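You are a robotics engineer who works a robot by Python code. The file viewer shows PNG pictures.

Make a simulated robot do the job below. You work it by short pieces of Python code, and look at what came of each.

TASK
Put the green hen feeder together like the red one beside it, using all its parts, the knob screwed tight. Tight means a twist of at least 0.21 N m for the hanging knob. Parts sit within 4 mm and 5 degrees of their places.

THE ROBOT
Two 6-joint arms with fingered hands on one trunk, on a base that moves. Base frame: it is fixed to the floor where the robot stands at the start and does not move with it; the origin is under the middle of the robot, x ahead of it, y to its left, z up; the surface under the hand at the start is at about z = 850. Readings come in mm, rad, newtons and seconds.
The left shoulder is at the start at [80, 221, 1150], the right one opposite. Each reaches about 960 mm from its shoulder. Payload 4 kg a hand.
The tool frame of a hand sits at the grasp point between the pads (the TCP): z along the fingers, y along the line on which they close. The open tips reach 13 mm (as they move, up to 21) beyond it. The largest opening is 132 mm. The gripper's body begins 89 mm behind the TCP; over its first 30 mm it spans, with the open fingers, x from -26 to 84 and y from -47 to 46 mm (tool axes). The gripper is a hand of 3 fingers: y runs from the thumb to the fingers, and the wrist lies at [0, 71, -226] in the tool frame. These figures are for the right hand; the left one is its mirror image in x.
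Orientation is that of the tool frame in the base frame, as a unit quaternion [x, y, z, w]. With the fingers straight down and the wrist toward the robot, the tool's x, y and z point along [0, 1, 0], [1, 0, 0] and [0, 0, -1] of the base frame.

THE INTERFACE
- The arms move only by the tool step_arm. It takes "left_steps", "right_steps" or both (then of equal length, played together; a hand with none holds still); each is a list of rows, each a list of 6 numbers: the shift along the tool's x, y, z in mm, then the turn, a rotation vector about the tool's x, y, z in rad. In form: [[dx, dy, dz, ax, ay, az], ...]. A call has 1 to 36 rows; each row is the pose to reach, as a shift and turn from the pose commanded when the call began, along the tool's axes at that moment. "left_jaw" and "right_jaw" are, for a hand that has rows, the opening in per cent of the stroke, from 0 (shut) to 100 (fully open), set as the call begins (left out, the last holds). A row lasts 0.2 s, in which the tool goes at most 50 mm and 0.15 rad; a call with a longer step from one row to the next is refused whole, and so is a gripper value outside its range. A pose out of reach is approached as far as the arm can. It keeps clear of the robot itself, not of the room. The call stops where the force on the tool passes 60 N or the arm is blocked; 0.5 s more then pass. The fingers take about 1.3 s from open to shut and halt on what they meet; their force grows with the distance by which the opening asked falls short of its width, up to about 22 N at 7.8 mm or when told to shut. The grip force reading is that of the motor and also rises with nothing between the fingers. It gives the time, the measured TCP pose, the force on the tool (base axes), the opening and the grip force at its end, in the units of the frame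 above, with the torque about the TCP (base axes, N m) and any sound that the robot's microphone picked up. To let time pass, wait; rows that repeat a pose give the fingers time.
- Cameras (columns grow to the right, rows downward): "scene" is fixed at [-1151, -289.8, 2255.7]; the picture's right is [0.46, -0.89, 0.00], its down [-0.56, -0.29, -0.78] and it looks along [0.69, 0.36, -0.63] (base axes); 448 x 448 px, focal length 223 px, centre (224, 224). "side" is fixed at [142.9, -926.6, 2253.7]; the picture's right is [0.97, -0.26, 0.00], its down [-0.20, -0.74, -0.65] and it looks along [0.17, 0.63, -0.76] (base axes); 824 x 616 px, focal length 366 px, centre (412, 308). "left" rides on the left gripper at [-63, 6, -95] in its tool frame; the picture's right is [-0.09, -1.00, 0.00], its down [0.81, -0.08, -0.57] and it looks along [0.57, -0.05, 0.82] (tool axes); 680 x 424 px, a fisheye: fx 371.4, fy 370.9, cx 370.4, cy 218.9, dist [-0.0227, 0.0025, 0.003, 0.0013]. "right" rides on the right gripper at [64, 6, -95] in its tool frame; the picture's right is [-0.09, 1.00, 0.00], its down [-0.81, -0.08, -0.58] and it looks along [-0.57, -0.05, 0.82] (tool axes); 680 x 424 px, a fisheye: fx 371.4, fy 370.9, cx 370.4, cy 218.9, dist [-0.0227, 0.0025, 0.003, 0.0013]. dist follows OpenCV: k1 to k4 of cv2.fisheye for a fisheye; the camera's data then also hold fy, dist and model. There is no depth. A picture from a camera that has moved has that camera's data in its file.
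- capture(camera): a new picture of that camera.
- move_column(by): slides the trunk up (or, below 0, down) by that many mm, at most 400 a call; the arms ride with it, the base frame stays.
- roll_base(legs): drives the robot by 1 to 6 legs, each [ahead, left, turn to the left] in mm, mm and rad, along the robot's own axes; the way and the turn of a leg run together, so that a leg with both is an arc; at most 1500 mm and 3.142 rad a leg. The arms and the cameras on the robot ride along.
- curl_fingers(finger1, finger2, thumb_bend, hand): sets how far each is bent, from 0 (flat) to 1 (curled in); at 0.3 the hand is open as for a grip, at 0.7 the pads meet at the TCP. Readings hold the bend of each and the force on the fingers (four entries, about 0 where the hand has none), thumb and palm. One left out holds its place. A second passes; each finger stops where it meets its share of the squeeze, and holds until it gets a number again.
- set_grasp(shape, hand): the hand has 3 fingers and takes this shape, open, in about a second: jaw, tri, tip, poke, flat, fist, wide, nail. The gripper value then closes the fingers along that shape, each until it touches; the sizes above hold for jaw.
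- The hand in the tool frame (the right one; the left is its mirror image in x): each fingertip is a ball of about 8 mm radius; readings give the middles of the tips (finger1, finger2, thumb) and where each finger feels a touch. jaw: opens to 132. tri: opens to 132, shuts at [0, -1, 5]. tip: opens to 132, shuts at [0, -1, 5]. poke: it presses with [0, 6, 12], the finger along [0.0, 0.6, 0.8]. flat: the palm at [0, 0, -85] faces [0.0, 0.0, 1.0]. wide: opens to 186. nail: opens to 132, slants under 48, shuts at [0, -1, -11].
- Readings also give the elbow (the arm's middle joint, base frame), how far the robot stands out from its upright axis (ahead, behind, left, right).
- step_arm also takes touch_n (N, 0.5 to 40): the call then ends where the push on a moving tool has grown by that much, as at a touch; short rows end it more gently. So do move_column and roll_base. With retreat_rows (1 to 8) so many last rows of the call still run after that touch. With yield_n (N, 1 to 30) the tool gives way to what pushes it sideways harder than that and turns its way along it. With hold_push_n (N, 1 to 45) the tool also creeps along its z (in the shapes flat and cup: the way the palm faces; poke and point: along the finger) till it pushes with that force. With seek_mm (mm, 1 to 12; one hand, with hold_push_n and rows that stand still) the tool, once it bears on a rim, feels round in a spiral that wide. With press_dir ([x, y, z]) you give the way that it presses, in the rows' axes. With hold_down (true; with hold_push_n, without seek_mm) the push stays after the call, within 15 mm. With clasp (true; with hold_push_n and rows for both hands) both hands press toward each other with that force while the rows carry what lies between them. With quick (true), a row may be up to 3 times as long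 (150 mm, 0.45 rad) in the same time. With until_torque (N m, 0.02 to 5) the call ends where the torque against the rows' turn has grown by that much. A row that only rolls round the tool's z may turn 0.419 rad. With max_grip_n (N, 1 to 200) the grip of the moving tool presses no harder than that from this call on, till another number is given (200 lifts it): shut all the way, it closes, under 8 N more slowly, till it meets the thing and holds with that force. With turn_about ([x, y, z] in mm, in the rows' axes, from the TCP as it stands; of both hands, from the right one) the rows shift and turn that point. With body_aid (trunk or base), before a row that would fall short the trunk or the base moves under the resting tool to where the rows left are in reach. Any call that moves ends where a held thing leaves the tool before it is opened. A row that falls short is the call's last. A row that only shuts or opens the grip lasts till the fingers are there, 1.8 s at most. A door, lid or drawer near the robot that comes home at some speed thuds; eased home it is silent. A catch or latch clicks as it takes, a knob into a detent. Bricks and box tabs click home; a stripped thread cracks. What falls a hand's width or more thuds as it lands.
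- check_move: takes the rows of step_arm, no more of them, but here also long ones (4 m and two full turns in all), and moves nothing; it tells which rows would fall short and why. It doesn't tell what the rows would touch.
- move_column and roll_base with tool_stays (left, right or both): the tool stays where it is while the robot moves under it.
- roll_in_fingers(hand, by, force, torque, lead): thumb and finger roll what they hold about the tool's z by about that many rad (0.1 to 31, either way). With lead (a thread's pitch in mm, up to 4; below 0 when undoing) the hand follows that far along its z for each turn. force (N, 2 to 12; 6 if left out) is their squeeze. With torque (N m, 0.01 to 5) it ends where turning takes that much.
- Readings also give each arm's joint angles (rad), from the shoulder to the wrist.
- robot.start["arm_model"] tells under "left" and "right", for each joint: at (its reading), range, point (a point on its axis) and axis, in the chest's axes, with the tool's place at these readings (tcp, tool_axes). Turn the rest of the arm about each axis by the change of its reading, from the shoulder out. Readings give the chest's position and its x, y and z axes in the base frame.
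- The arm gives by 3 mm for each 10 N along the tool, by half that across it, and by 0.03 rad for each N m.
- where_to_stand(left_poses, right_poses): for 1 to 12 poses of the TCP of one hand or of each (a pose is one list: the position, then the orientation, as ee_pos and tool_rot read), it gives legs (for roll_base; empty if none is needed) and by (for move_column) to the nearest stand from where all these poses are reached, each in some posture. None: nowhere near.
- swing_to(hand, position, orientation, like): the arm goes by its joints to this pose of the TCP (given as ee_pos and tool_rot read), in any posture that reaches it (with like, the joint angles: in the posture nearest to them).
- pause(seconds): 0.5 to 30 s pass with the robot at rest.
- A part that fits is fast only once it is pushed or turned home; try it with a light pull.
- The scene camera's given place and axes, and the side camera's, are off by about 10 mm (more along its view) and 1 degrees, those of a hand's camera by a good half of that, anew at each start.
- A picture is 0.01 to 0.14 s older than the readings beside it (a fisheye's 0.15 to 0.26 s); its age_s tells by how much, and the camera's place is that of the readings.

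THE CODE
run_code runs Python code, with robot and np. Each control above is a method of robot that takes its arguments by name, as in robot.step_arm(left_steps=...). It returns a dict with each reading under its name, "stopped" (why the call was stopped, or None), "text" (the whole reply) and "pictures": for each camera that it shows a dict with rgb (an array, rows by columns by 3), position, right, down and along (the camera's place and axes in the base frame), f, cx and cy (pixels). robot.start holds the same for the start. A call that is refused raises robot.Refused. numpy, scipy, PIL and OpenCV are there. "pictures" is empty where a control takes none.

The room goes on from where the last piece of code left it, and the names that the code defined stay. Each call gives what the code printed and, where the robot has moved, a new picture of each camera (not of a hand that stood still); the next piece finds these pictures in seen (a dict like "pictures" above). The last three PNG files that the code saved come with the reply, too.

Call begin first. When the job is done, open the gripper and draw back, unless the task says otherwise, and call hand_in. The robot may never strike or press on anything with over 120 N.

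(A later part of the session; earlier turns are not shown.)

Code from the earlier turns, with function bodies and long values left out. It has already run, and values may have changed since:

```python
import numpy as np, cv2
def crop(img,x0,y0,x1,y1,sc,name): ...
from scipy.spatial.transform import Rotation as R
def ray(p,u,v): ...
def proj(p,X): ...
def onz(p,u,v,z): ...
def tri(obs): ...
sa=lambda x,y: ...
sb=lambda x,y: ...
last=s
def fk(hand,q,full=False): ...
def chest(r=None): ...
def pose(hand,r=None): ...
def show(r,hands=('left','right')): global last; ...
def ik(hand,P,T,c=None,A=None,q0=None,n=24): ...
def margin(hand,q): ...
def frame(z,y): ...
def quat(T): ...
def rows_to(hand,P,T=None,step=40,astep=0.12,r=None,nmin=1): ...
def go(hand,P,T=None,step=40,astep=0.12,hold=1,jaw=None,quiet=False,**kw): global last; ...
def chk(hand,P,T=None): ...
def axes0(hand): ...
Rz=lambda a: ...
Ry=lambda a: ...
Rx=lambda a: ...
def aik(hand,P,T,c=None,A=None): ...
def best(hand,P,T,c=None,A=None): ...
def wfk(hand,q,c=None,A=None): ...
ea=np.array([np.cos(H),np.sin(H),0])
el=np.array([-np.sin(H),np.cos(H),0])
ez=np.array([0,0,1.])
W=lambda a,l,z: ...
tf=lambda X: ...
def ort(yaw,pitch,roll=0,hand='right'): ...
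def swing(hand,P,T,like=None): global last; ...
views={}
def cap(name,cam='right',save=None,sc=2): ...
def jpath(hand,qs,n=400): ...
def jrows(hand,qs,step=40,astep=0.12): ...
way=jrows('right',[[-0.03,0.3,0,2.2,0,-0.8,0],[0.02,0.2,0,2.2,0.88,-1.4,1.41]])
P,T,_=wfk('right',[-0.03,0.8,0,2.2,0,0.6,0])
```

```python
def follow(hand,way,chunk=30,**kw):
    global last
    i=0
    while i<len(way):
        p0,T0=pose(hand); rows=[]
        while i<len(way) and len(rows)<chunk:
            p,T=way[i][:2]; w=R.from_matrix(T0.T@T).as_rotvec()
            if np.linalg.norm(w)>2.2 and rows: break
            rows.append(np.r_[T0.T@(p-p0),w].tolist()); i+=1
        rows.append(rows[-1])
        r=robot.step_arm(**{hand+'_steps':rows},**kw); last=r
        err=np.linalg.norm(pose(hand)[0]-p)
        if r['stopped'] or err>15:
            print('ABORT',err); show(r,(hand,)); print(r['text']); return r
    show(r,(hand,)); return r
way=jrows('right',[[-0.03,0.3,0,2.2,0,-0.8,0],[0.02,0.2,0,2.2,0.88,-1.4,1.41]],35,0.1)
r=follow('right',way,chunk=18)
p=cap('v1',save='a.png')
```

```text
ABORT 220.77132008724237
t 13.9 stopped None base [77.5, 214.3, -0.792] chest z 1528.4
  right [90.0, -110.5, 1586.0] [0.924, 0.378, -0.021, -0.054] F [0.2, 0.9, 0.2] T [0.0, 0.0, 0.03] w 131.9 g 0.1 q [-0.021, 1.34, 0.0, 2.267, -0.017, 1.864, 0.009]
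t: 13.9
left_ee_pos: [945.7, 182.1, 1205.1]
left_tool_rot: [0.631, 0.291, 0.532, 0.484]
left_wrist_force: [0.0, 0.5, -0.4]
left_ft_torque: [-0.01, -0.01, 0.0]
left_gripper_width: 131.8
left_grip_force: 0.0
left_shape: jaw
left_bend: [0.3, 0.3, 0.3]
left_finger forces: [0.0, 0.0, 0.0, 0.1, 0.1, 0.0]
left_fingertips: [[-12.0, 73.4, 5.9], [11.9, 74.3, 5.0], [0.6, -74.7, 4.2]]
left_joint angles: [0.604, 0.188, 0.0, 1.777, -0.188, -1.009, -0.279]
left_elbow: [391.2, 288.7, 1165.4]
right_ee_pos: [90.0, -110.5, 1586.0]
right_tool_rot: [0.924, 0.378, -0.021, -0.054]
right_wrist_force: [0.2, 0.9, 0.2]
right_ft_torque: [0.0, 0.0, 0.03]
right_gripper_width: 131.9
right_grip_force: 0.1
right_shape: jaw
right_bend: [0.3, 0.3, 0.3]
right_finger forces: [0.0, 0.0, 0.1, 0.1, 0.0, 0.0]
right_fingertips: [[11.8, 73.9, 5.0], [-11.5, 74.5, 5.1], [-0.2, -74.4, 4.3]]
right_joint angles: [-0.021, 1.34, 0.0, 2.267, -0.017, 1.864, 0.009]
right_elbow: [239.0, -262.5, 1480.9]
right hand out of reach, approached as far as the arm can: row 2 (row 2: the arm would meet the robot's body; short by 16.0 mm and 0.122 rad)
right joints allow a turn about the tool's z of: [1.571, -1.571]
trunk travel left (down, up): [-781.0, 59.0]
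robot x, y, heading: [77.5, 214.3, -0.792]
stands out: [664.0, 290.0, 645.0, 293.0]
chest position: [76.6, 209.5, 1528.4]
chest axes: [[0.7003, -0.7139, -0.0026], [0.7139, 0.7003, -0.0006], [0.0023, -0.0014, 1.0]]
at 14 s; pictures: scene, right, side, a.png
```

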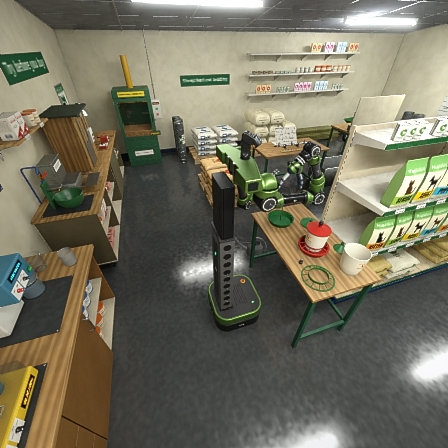

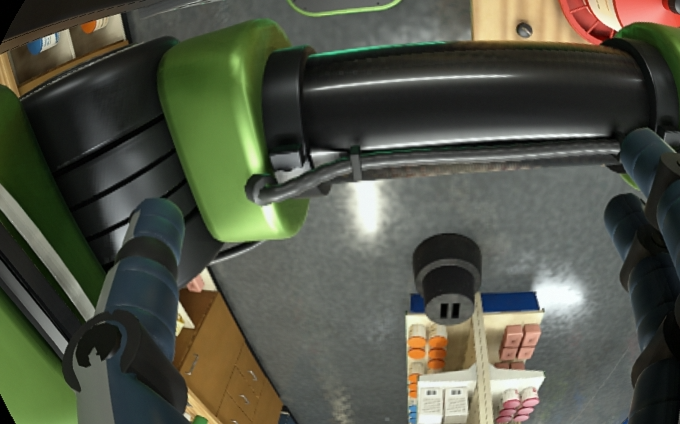

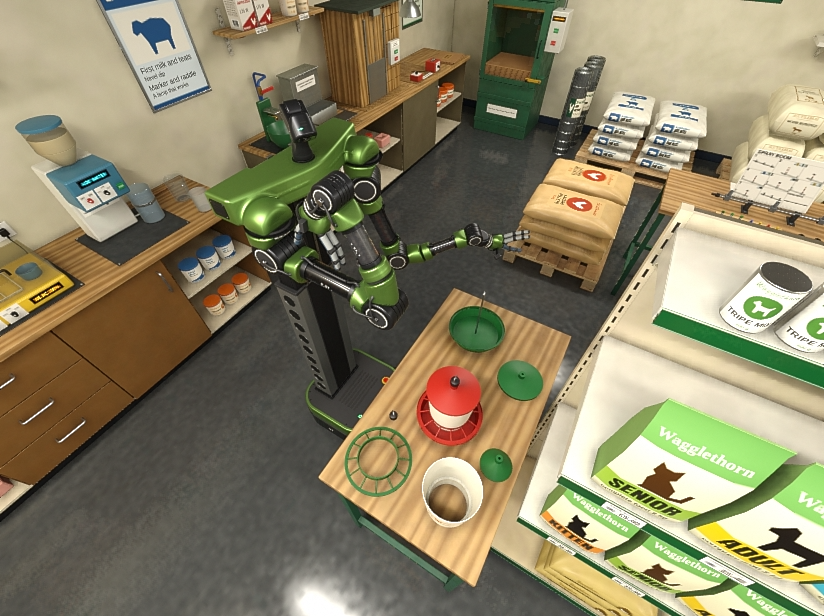

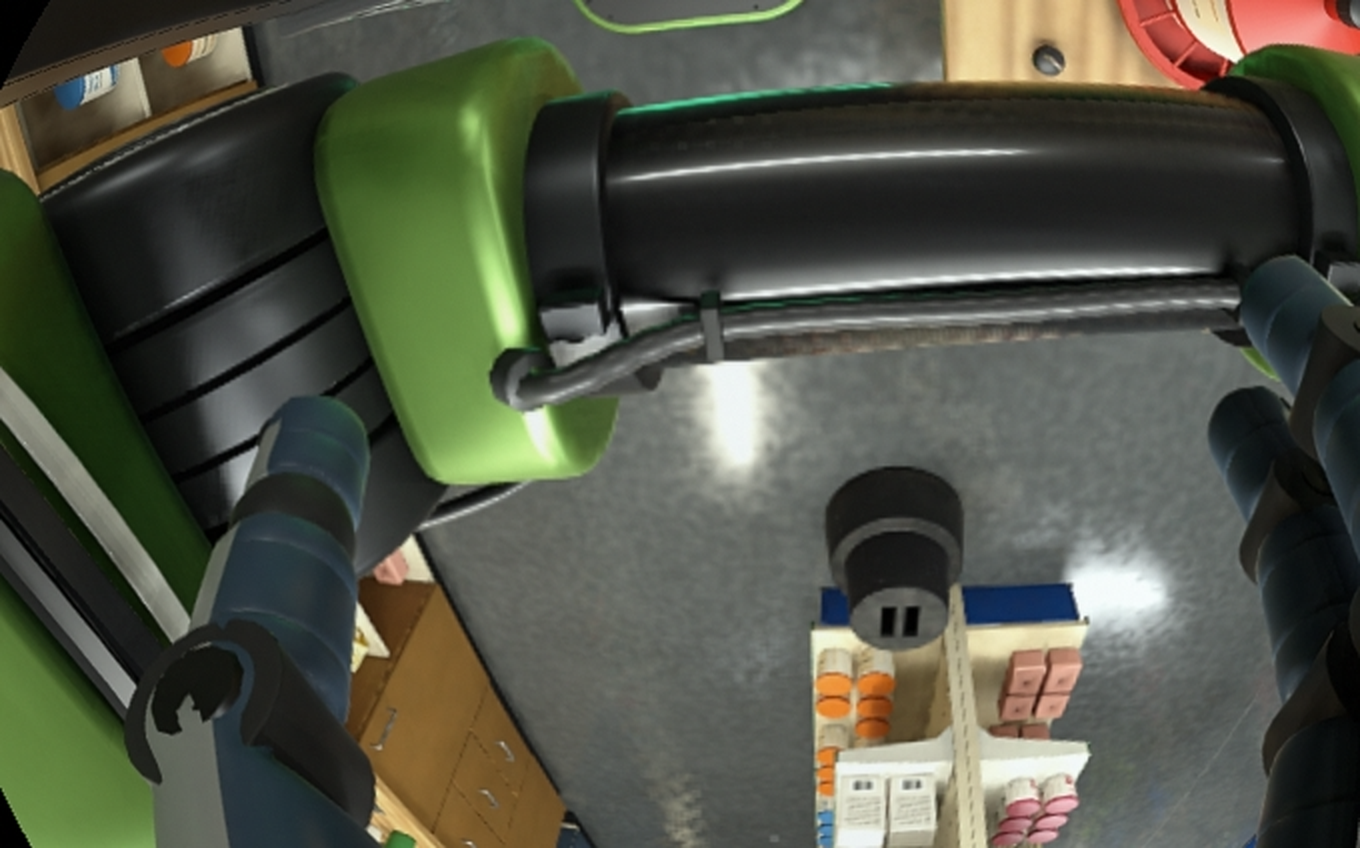

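```python
qs=[[-0.02,1.3,0,1.6,0,1.7,0],[-0.02,0.9,0,1.7,0,0.6,0],[-0.03,0.3,0,2.1,0,-0.7,0],[0.02,0.2,0,2.2,0.88,-1.4,1.41]]
way=jrows('right',qs,35,0.1)
print(len(way))
for p,T,q in way[::4]: print(tf(p),q)
def checkway(hand,way):
    p0,T0=pose(hand)
    idx=np.unique(np.linspace(0,len(way)-1,min(36,len(way))).round().astype(int))
    rows=[np.r_[T0.T@(way[i][0]-p0),R.from_matrix(T0.T@way[i][1]).as_rotvec()].tolist() for i in idx]
    return robot.check_move(**{hand+'_steps':rows})['text']
print(checkway('right',way[:25]))
```

```text
56
[ 143.76  -14.66 1604.13] [-0.02  1.34  0.    2.19 -0.02  1.85  0.01]
[ 182.93  -14.97 1671.83] [-0.02  1.32  0.    1.88 -0.01  1.77  0.  ]
[ 242.87  -14.97 1725.57] [-0.02  1.29  0.    1.6   0.    1.67  0.  ]
[ 257.07  -14.69 1768.21] [-0.02  1.17  0.    1.63  0.    1.34  0.  ]
[ 305.69  -13.76 1802.71] [-0.02  1.05  0.    1.66  0.    1.01  0.  ]
[ 382.2   -12.31 1813.72] [-0.02  0.93  0.    1.69  0.    0.68  0.  ]
[ 458.57   -9.83 1784.91] [-0.02  0.77  0.    1.79  0.    0.32  0.  ]
[ 526.92   -6.85 1718.99] [-0.02  0.6   0.    1.9   0.   -0.05  0.  ]
[ 575.61   -4.03 1620.72] [-0.03  0.43  0.    2.01  0.   -0.41  0.  ]
[ 593.27   -6.27 1519.28] [-0.03  0.3   0.    2.1   0.04 -0.73  0.06]
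[ 602.06  -15.5  1481.74] [-0.02  0.28  0.    2.12  0.2  -0.86  0.33]
[ 605.82  -10.27 1432.22] [-0.01  0.26  0.    2.14  0.38 -1.    0.61]
[ 597.63   10.82 1379.38] [ 0.    0.24  0.    2.16  0.56 -1.14  0.89]
[ 572.12   44.72 1328.67] [ 0.01  0.22  0.    2.18  0.74 -1.29  1.18]
every row is in reach
right fingertips at the last pose, as now bent (base frame): [[275.0, -278.0, 1757.0], [258.0, -295.0, 1758.0], [364.0, -381.0, 1819.0]]
at 14 s; pictures: scene, side
```

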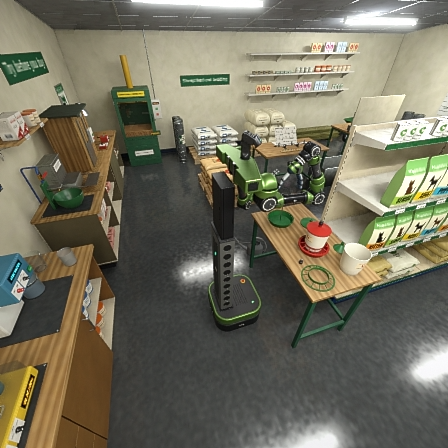

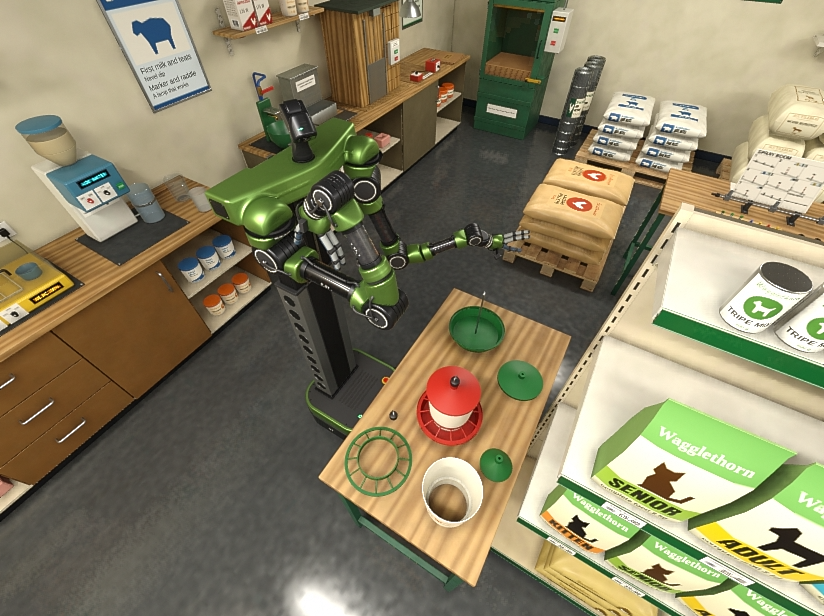

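```python
r=follow('right',way,chunk=20)
p=cap('v1',save='a.png')
```

```text
t 26.9 stopped None base [77.5, 214.3, -0.792] chest z 1527.9
  right [432.9, -331.4, 1297.0] [0.8, -0.314, 0.494, 0.13] F [-0.2, -0.5, 1.0] T [0.0, -0.01, 0.02] w 131.9 g 0.0 q [0.014, 0.202, 0.0, 2.215, 0.869, -1.405, 1.426]
at 27 s; pictures: scene, right, side, a.png
```

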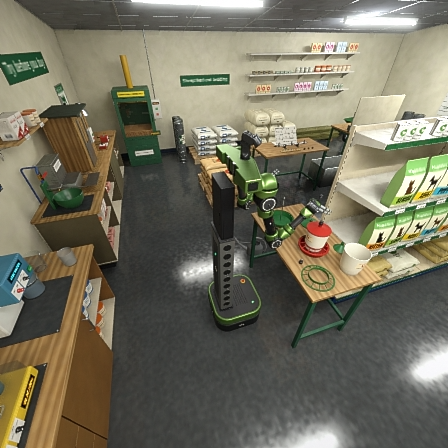

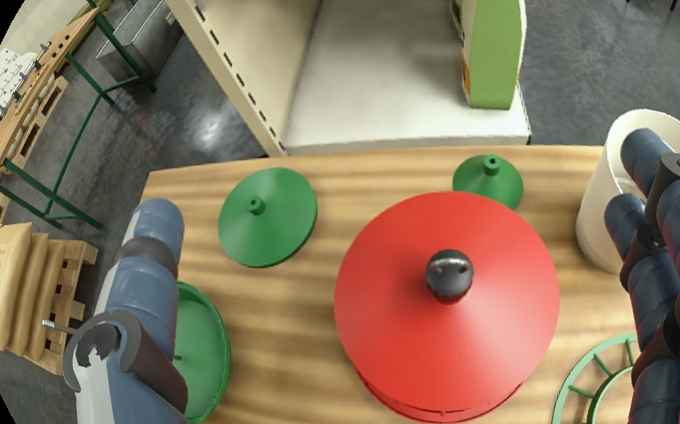

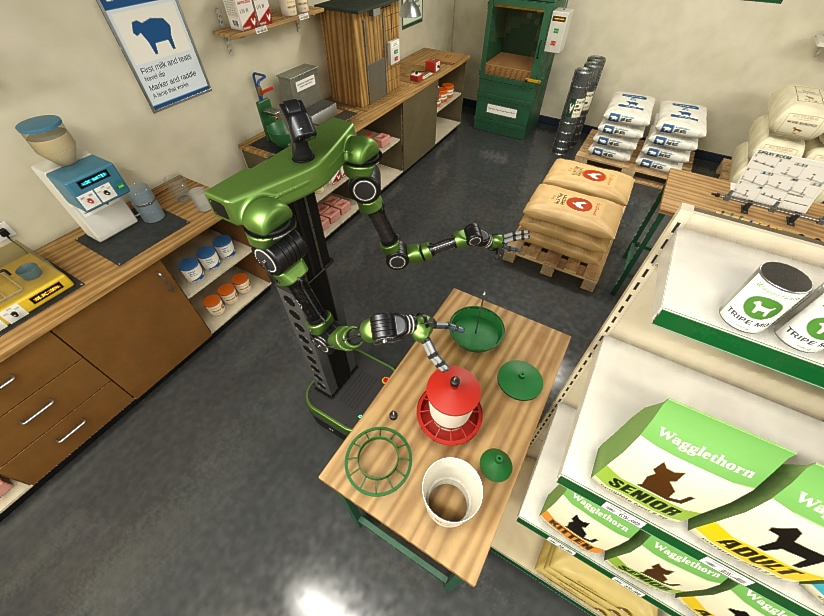

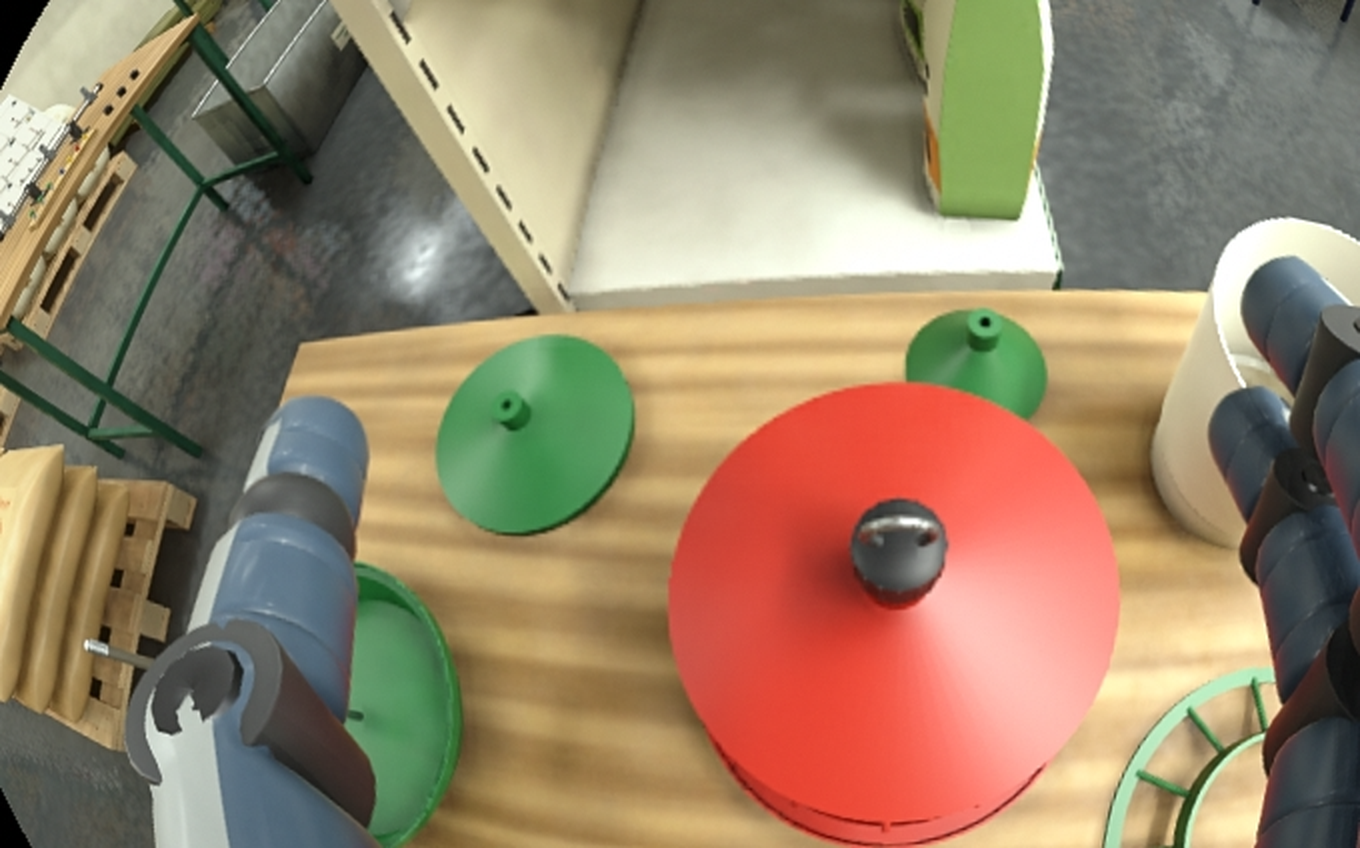

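```python
OBS={'red':(571,74,135,850,1150),'hop':(713,-217,105,850,1050),'rod':(494,503,6,850,1115),'pan':(494,503,135,850,905),'lid':(763,365,105,850,930),'cone':(806,-16,70,850,945),'ring':(426,-225,130,850,875),'knob':(380,-50,18,850,895)}
def body(hand,P,T,q):
    _,_,pts=wfk(hand,q); sph=[]
    def seg(a,b,r,n,nm):
        for t in np.linspace(0,1,n): sph.append((a+(b-a)*t,r,nm))
    seg(pts[1],pts[3],65,6,'upper'); seg(pts[3],pts[5],58,8,'fore')
    sx=1 if hand=='right' else -1
    L=lambda x,y,z:P+T@np.array([sx*x,y,z])
    seg(pts[5],L(0,10,-140),50,4,'wrist'); seg(L(0,-25,-110),L(0,25,-110),32,3,'palm'); sph.append((L(64,6,-100),26,'cam'))
    return sph
def clear(hand,P,T,q,skip=()):
    out=(1e9,None,None)
    for X,r_,nm in body(hand,P,T,q):
        a,l,z=tf(X); ds={}
        for k,(oa,ol,orad,z0,z1) in OBS.items():
            if k in skip: continue
            ds[k]=np.hypot(max(0,np.hypot(a-oa,l-ol)-orad),max(0,z-z1,z0-z))-r_
        ds['table']=np.linalg.norm([max(0,275-a,a-887),max(0,-380-l,l-713),max(0,z-850)])-r_
        ds['shelf']=np.linalg.norm([max(0,930-a),max(0,l-400,-250-l)])-r_
        k=min(ds,key=ds.get)
        if ds[k]<out[0]: out=(round(float(ds[k])),nm,k)
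    return out
def line(p0,T0,P,T,step=35,astep=0.1):
    w=R.from_matrix(T0.T@T).as_rotvec(); n=int(max(1,np.ceil(np.linalg.norm(P-p0)/step),np.ceil(np.linalg.norm(w)/astep)))
    return [(p0+(P-p0)*k/n,T0@R.from_rotvec(w*k/n).as_matrix()) for k in range(1,n+1)]
def plan(hand,targets,step=35,astep=0.1,skip=(),c=None,A=None,start=None,verbose=True):
    p0,T0=pose(hand); q=np.array(last[hand+'_joint angles'])
    if start is not None: p0,T0,q=start
    way=[]; ok=True; mm=9; cl=(1e9,); jump=0
    for P,T in targets:
        T=T0 if T is None else T; P=np.array(P,float)
        for p,t in line(p0,T0,P,T,step,astep):
            o=aik(hand,p,t,c,A)
            if not o: ok=False; mm=-9; way.append((p,t,q)); continue
            qn=min(o,key=lambda z:np.abs(z-q).sum()); jump=max(jump,np.abs(qn-q).max()); q=qn
            mm=min(mm,margin(hand,q)); way.append((p,t,q))
            if c is None:
                k=clear(hand,p,t,q,skip)
                if k[0]<cl[0]: cl=k
        p0,T0=P,T
    ok=ok and mm>0.02 and jump<0.8 and cl[0]>10
    if verbose: print('plan',hand,'n',len(way),'ok',ok,'margin %.2f jump %.2f'%(mm,jump),'clear',cl,'q',q)
    return way,ok
def mv(hand,targets,step=35,astep=0.1,skip=(),force=False,**kw):
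    way,ok=plan(hand,targets,step,astep,skip)
    if not ok and not force: raise RuntimeError('plan not ok')
    return follow(hand,way,**kw)
mv('right',[(W(480,330,1250),ort(50,30))]); cap('v2',save='a.png')
mv('right',[(W(420,400,1130),ort(50,5))]); cap('v3',save='b.png')
```

```text
plan right n 8 ok True margin 0.38 jump 0.07 clear (138, 'palm', 'red') q [-0.35  0.34  0.    1.88  1.1  -1.6   1.05]
t 30.0 stopped None base [77.5, 214.3, -0.792] chest z 1527.9
  right [571.7, -109.8, 1251.4] [0.865, 0.036, 0.501, -0.02] F [0.1, 0.5, 0.1] T [0.01, 0.02, -0.02] w 131.9 g 0.1 q [-0.349, 0.332, 0.0, 1.892, 1.098, -1.606, 1.051]
plan right n 5 ok True margin 0.52 jump 0.21 clear (62, 'fore', 'red') q [-0.53  0.06  0.    1.6   1.44 -1.06  0.2 ]
t 31.4 stopped None base [77.5, 214.3, -0.792] chest z 1528.9
  right [578.5, -19.9, 1128.9] [0.736, 0.029, 0.675, -0.028] F [0.0, -0.2, -0.8] T [0.0, 0.01, -0.01] w 131.9 g 0.0 q [-0.522, 0.052, 0.0, 1.611, 1.445, -1.063, 0.197]
at 31 s; pictures: scene, right, side, a.png, b.png
```

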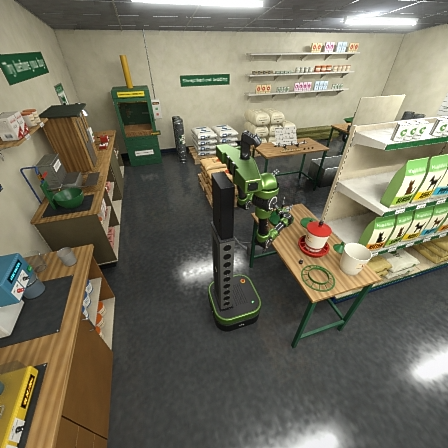

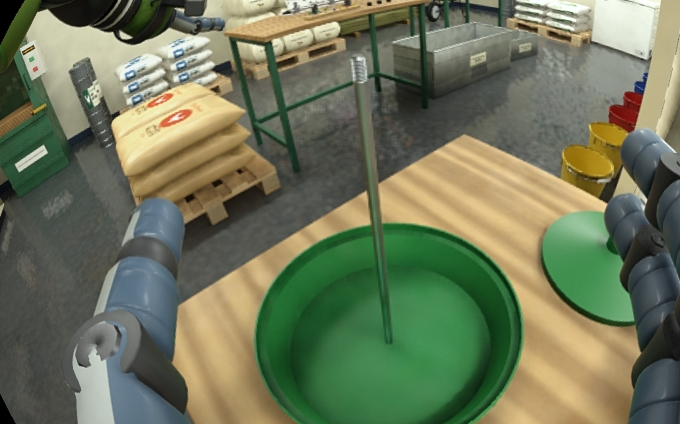

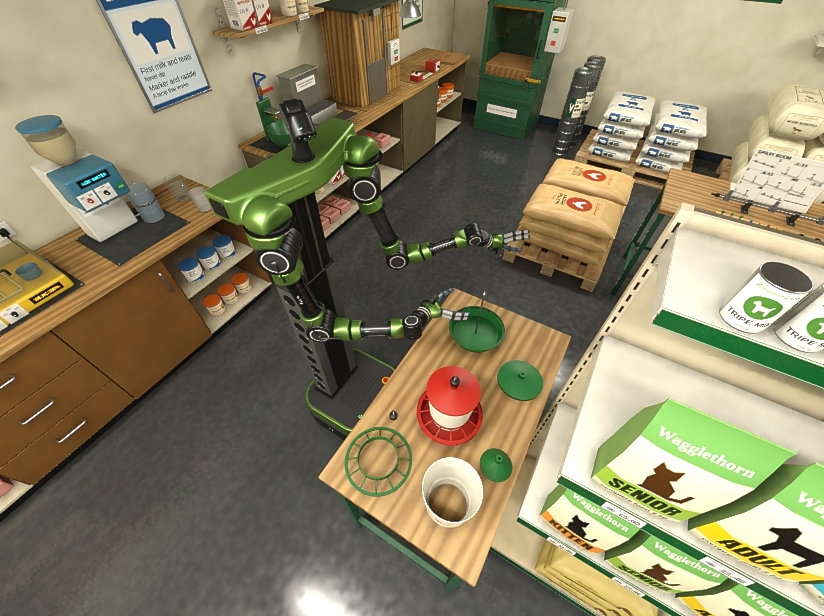

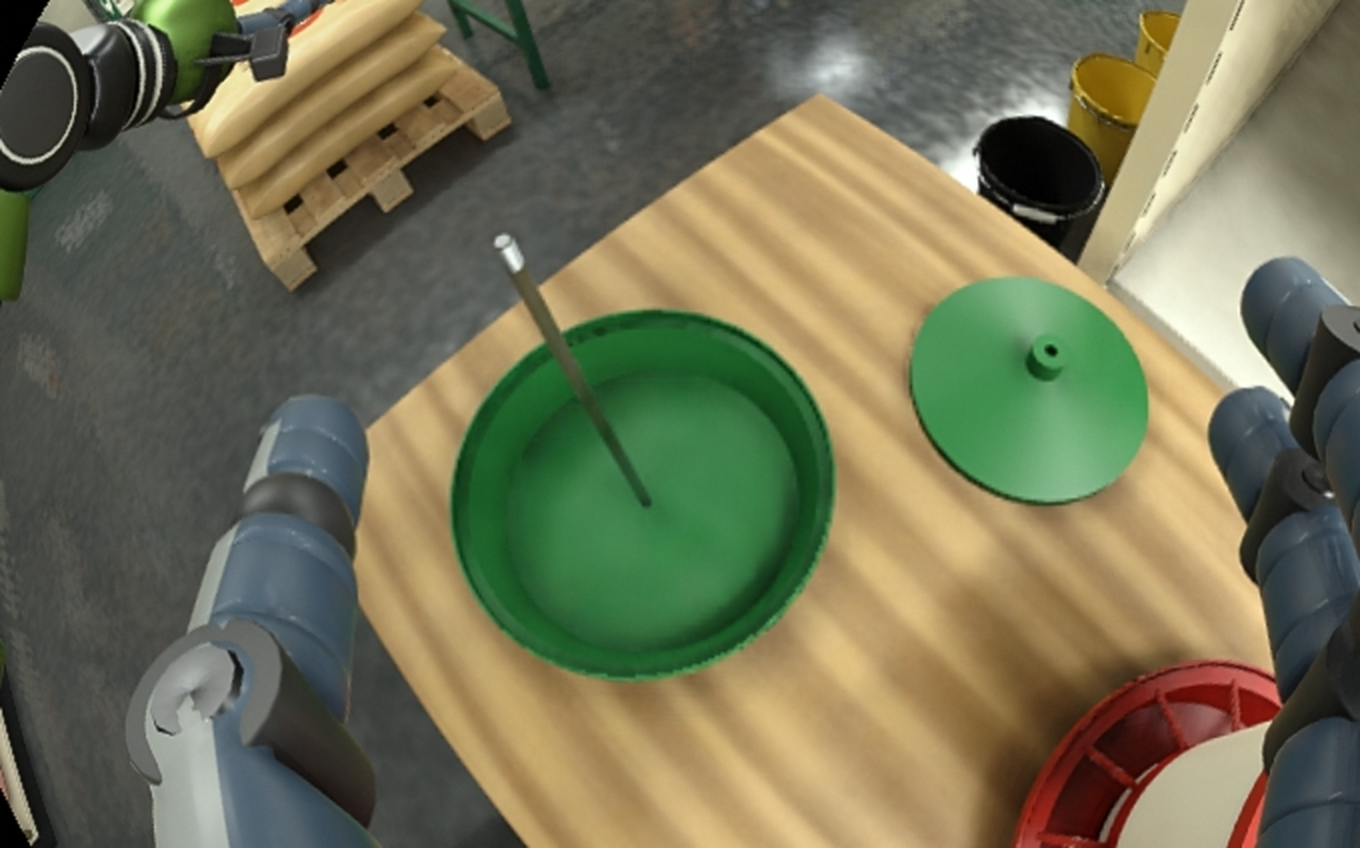

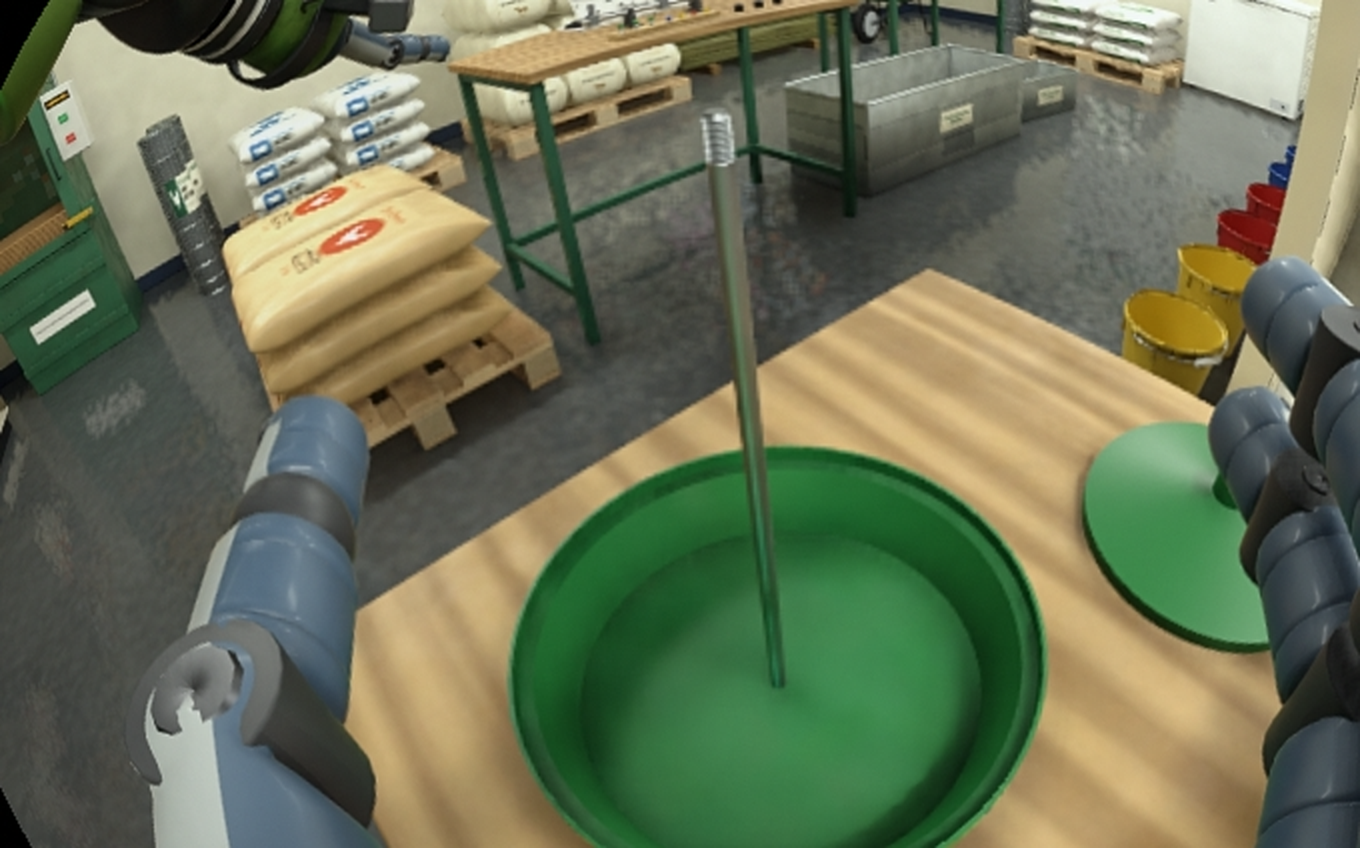

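```python
mv('right',[(W(330,200,1130),ort(10,5)),(W(400,100,1030),ort(0,0))]); cap('v4',save='a.png')
mv('right',[(W(380,90,960),ort(0,-22))]); cap('v5',save='b.png')
```

```text
plan right n 13 ok True margin 0.45 jump 0.35 clear (93, 'fore', 'red') q [-0.24 -0.41  0.    1.67  2.13 -0.55 -0.63]
t 35.4 stopped None base [77.5, 214.3, -0.792] chest z 1528.3
  right [352.2, -217.0, 1030.8] [0.653, -0.273, 0.651, 0.275] F [0.4, -0.2, -1.0] T [-0.02, -0.02, -0.01] w 131.9 g 0.1 q [-0.25, -0.414, 0.0, 1.681, 2.121, -0.532, -0.621]
plan right n 4 ok True margin 0.27 jump 0.29 clear (13, 'wrist', 'table') q [-0.21 -0.13  0.    0.87  2.59 -1.21 -1.45]
t 36.9 stopped None base [77.5, 214.3, -0.792] chest z 1528.3
  right [330.7, -204.4, 960.0] [0.515, -0.218, 0.764, 0.322] F [0.2, -0.1, 0.2] T [0.03, 0.01, 0.01] w 131.9 g 0.1 q [-0.22, -0.14, 0.0, 0.89, 2.615, -1.204, -1.459]
at 37 s; pictures: scene, right, side, a.png, b.png
```

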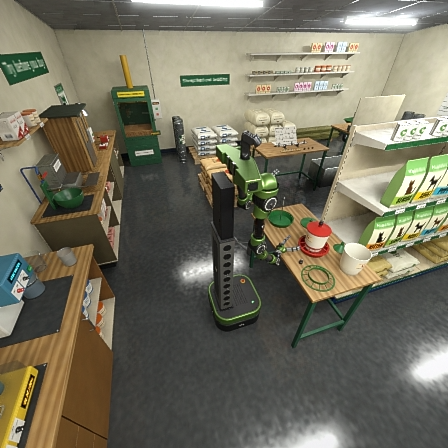

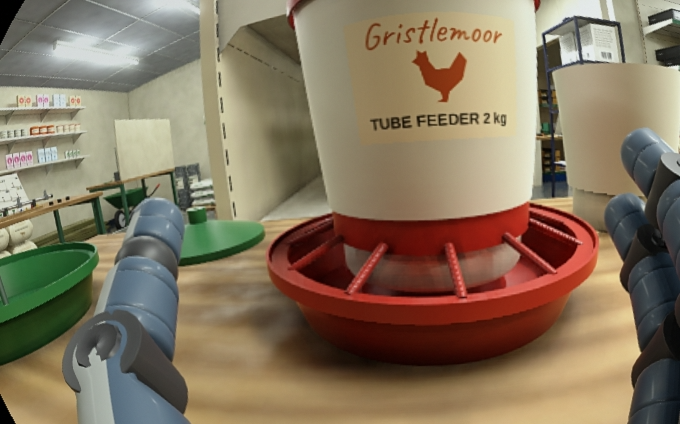

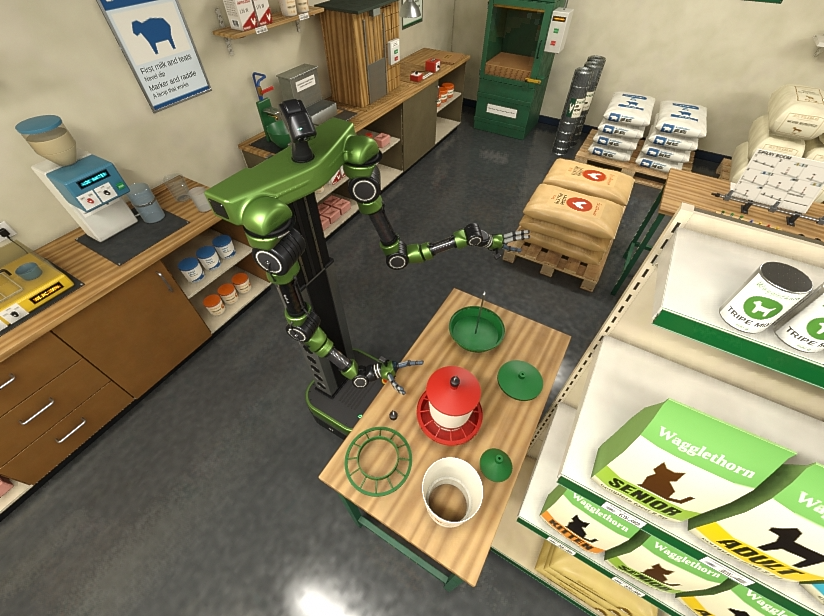

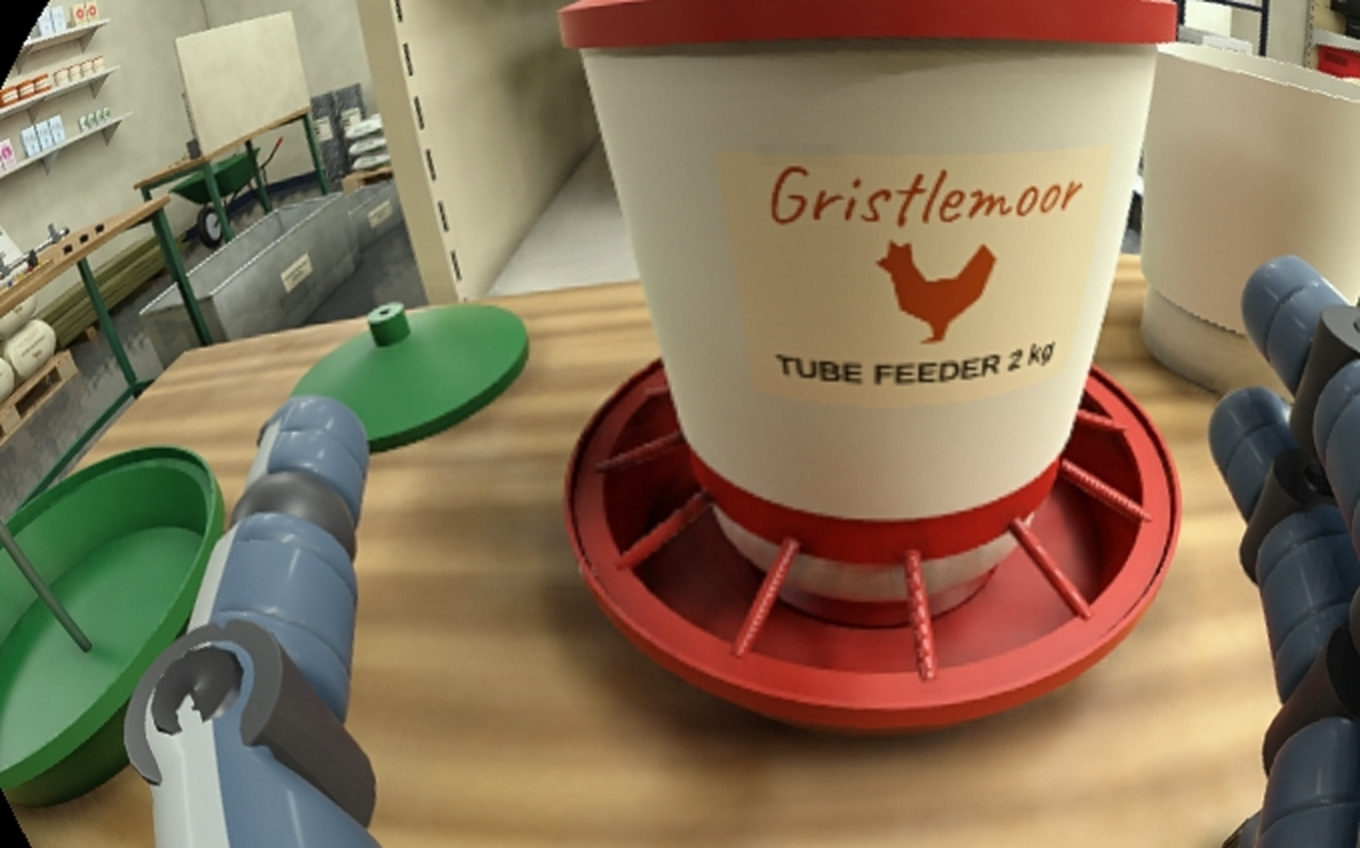

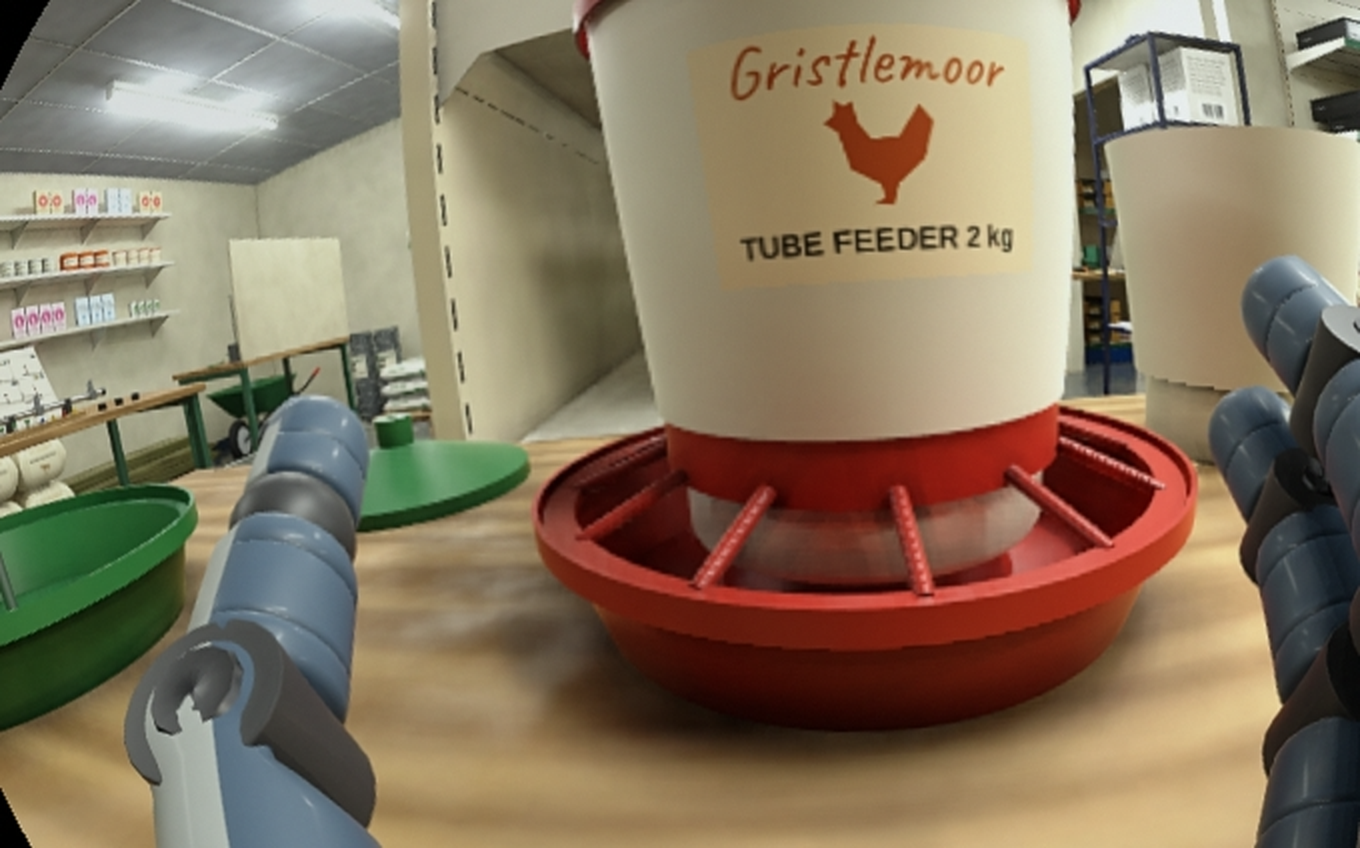

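```python
mv('right',[(W(360,60,1030),ort(0,0)),(W(340,-60,1000),ort(-15,20))]); cap('v6',save='a.png')
mv('right',[(W(400,-170,1050),ort(-10,45))]); cap('v7',save='b.png')
mv('right',[(W(520,-180,1200),ort(-5,30)),(W(690,-170,1200),ort(0,35))]); cap('v8',save='c.png')
```

```text
plan right n 9 ok True margin 0.33 jump 0.28 clear (45, 'wrist', 'table') q [ 0.36 -0.59  0.    1.92  1.43 -0.81  0.15]
ABORT 46.29622106270309
t 38.9 stopped None base [77.5, 214.3, -0.792] chest z 1528.3
  right [233.6, -260.3, 1010.4] [0.691, -0.362, 0.557, 0.283] F [-0.6, 1.0, 0.6] T [0.0, -0.01, -0.04] w 131.9 g 0.1 q [0.222, -0.583, 0.0, 1.859, 1.649, -0.763, -0.108]
t: 38.9
left_ee_pos: [944.9, 181.9, 1203.8]
left_tool_rot: [0.631, 0.291, 0.532, 0.484]
left_wrist_force: [0.0, -0.2, 0.1]
left_ft_torque: [-0.01, -0.01, -0.01]
left_gripper_width: 131.8
left_grip_force: 0.0
left_shape: jaw
left_bend: [0.3, 0.3, 0.3]
left_finger forces: [0.1, 0.0, 0.1, 0.0, 0.0, 0.0]
left_fingertips: [[-12.0, 73.4, 5.9], [11.9, 74.3, 5.0], [0.6, -74.7, 4.2]]
left_joint angles: [0.602, 0.192, 0.0, 1.77, -0.192, -1.009, -0.276]
left_elbow: [393.8, 287.7, 1167.1]
right_ee_pos: [233.6, -260.3, 1010.4]
right_tool_rot: [0.691, -0.362, 0.557, 0.283]
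right_wrist_force: [-0.6, 1.0, 0.6]
right_ft_torque: [0.0, -0.01, -0.04]
right_gripper_width: 131.9
right_grip_force: 0.1
right_shape: jaw
right_bend: [0.3, 0.3, 0.3]
right_finger forces: [0.1, 0.0, 0.1, 0.1, 0.0, 0.1]
right_fingertips: [[11.8, 73.9, 5.0], [-11.5, 74.5, 5.1], [-0.2, -74.4, 4.3]]
right_joint angles: [0.222, -0.583, 0.0, 1.859, 1.649, -0.763, -0.108]
right_elbow: [-118.9, 148.1, 1195.3]
right hand out of reach, approached as far as the arm can: row 8 (row 8: the arm would meet the robot's body; short by 22.0 mm and 0.07 rad)
right joints allow a turn about the tool's z of: [0.873, -4.887]
trunk travel left (down, up): [-781.0, 59.0]
robot x, y, heading: [77.5, 214.3, -0.792]
stands out: [664.0, 290.0, 645.0, 310.0]
chest position: [74.9, 210.7, 1528.3]
chest axes: [[0.7003, -0.7139, -0.0011], [0.7139, 0.7003, -0.0007], [0.0012, -0.0003, 1.0]]
plan right n 6 ok True margin 0.47 jump 0.26 clear (141, 'cam', 'red') q [ 0.65 -0.16  0.    2.01  0.96 -1.54  0.92]
ABORT 166.91995758127055
t 39.1 stopped None base [77.5, 214.3, -0.792] chest z 1528.3
  right [233.7, -260.4, 1010.5] [0.691, -0.363, 0.558, 0.283] F [-1.2, 0.0, 0.1] T [0.0, -0.03, -0.02] w 131.9 g 0.0 q [0.222, -0.581, 0.0, 1.859, 1.651, -0.761, -0.11]
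t: 39.1
left_ee_pos: [945.0, 181.8, 1203.8]
left_tool_rot: [0.631, 0.291, 0.532, 0.484]
left_wrist_force: [-0.1, -0.1, -0.8]
left_ft_torque: [0.0, -0.01, -0.02]
left_gripper_width: 131.8
left_grip_force: 0.1
left_shape: jaw
left_bend: [0.3, 0.3, 0.3]
left_finger forces: [0.0, 0.0, 0.1, 0.1, 0.0, 0.1]
left_fingertips: [[-12.0, 73.4, 5.9], [11.9, 74.3, 5.0], [0.6, -74.7, 4.2]]
left_joint angles: [0.602, 0.192, 0.0, 1.77, -0.192, -1.009, -0.276]
left_elbow: [393.8, 287.7, 1167.1]
right_ee_pos: [233.7, -260.4, 1010.5]
right_tool_rot: [0.691, -0.363, 0.558, 0.283]
right_wrist_force: [-1.2, 0.0, 0.1]
right_ft_torque: [0.0, -0.03, -0.02]
right_gripper_width: 131.9
right_grip_force: 0.0
right_shape: jaw
right_bend: [0.3, 0.3, 0.3]
right_finger forces: [0.0, 0.0, 0.0, 0.1, 0.1, 0.1]
right_fingertips: [[11.8, 73.9, 5.0], [-11.5, 74.5, 5.1], [-0.2, -74.4, 4.3]]
right_joint angles: [0.222, -0.581, 0.0, 1.859, 1.651, -0.761, -0.11]
right_elbow: [-118.9, 148.1, 1195.3]
right hand out of reach, approached as far as the arm can: row 1 (row 1: the arm would meet the robot's body; short by 28.0 mm and 0.087 rad)
right joints allow a turn about the tool's z of: [0.873, -4.887]
trunk travel left (down, up): [-781.0, 59.0]
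robot x, y, heading: [77.5, 214.3, -0.792]
stands out: [664.0, 290.0, 645.0, 310.0]
chest position: [74.9, 210.6, 1528.3]
chest axes: [[0.7002, -0.7139, -0.0012], [0.7139, 0.7002, -0.0006], [0.0013, -0.0004, 1.0]]
plan right n 14 ok True margin 0.49 jump 0.20 clear (99, 'palm', 'red') q [ 0.39  0.58  0.    1.36  1.01 -1.43  0.93]
ABORT 419.0356559874485
t 39.4 stopped None base [77.5, 214.3, -0.792] chest z 1528.3
  right [233.8, -260.3, 1010.6] [0.69, -0.362, 0.558, 0.284] F [0.5, 1.0, -0.5] T [-0.04, -0.01, -0.01] w 131.9 g 0.1 q [0.22, -0.581, 0.0, 1.859, 1.651, -0.761, -0.11]
t: 39.4
left_ee_pos: [945.0, 182.0, 1203.8]
left_tool_rot: [0.631, 0.291, 0.532, 0.484]
left_wrist_force: [0.2, 0.3, -0.3]
left_ft_torque: [0.01, -0.01, -0.02]
left_gripper_width: 131.8
left_grip_force: 0.1
left_shape: jaw
left_bend: [0.3, 0.3, 0.3]
left_finger forces: [0.1, 0.1, 0.0, 0.0, 0.0, 0.0]
left_fingertips: [[-12.0, 73.4, 5.9], [11.9, 74.3, 5.0], [0.6, -74.7, 4.2]]
left_joint angles: [0.602, 0.192, 0.0, 1.77, -0.192, -1.009, -0.276]
left_elbow: [393.8, 287.7, 1167.1]
right_ee_pos: [233.8, -260.3, 1010.6]
right_tool_rot: [0.69, -0.362, 0.558, 0.284]
right_wrist_force: [0.5, 1.0, -0.5]
right_ft_torque: [-0.04, -0.01, -0.01]
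right_gripper_width: 131.9
right_grip_force: 0.1
right_shape: jaw
right_bend: [0.3, 0.3, 0.3]
right_finger forces: [0.1, 0.0, 0.1, 0.0, 0.1, 0.0]
right_fingertips: [[11.8, 73.9, 5.0], [-11.5, 74.5, 5.1], [-0.2, -74.4, 4.3]]
right_joint angles: [0.22, -0.581, 0.0, 1.859, 1.651, -0.761, -0.11]
right_elbow: [-121.7, 149.1, 1195.1]
right hand out of reach, approached as far as the arm can: row 1 (row 1: the arm would meet the robot's body; short by 33.0 mm and 0.035 rad)
right joints allow a turn about the tool's z of: [0.873, -4.887]
trunk travel left (down, up): [-781.0, 59.0]
robot x, y, heading: [77.5, 214.3, -0.792]
stands out: [664.0, 290.0, 645.0, 309.0]
chest position: [75.0, 210.7, 1528.3]
chest axes: [[0.7003, -0.7139, -0.0011], [0.7139, 0.7003, -0.0007], [0.0013, -0.0003, 1.0]]
at 39 s; pictures: scene, right, side, a.png, b.png, c.png
```

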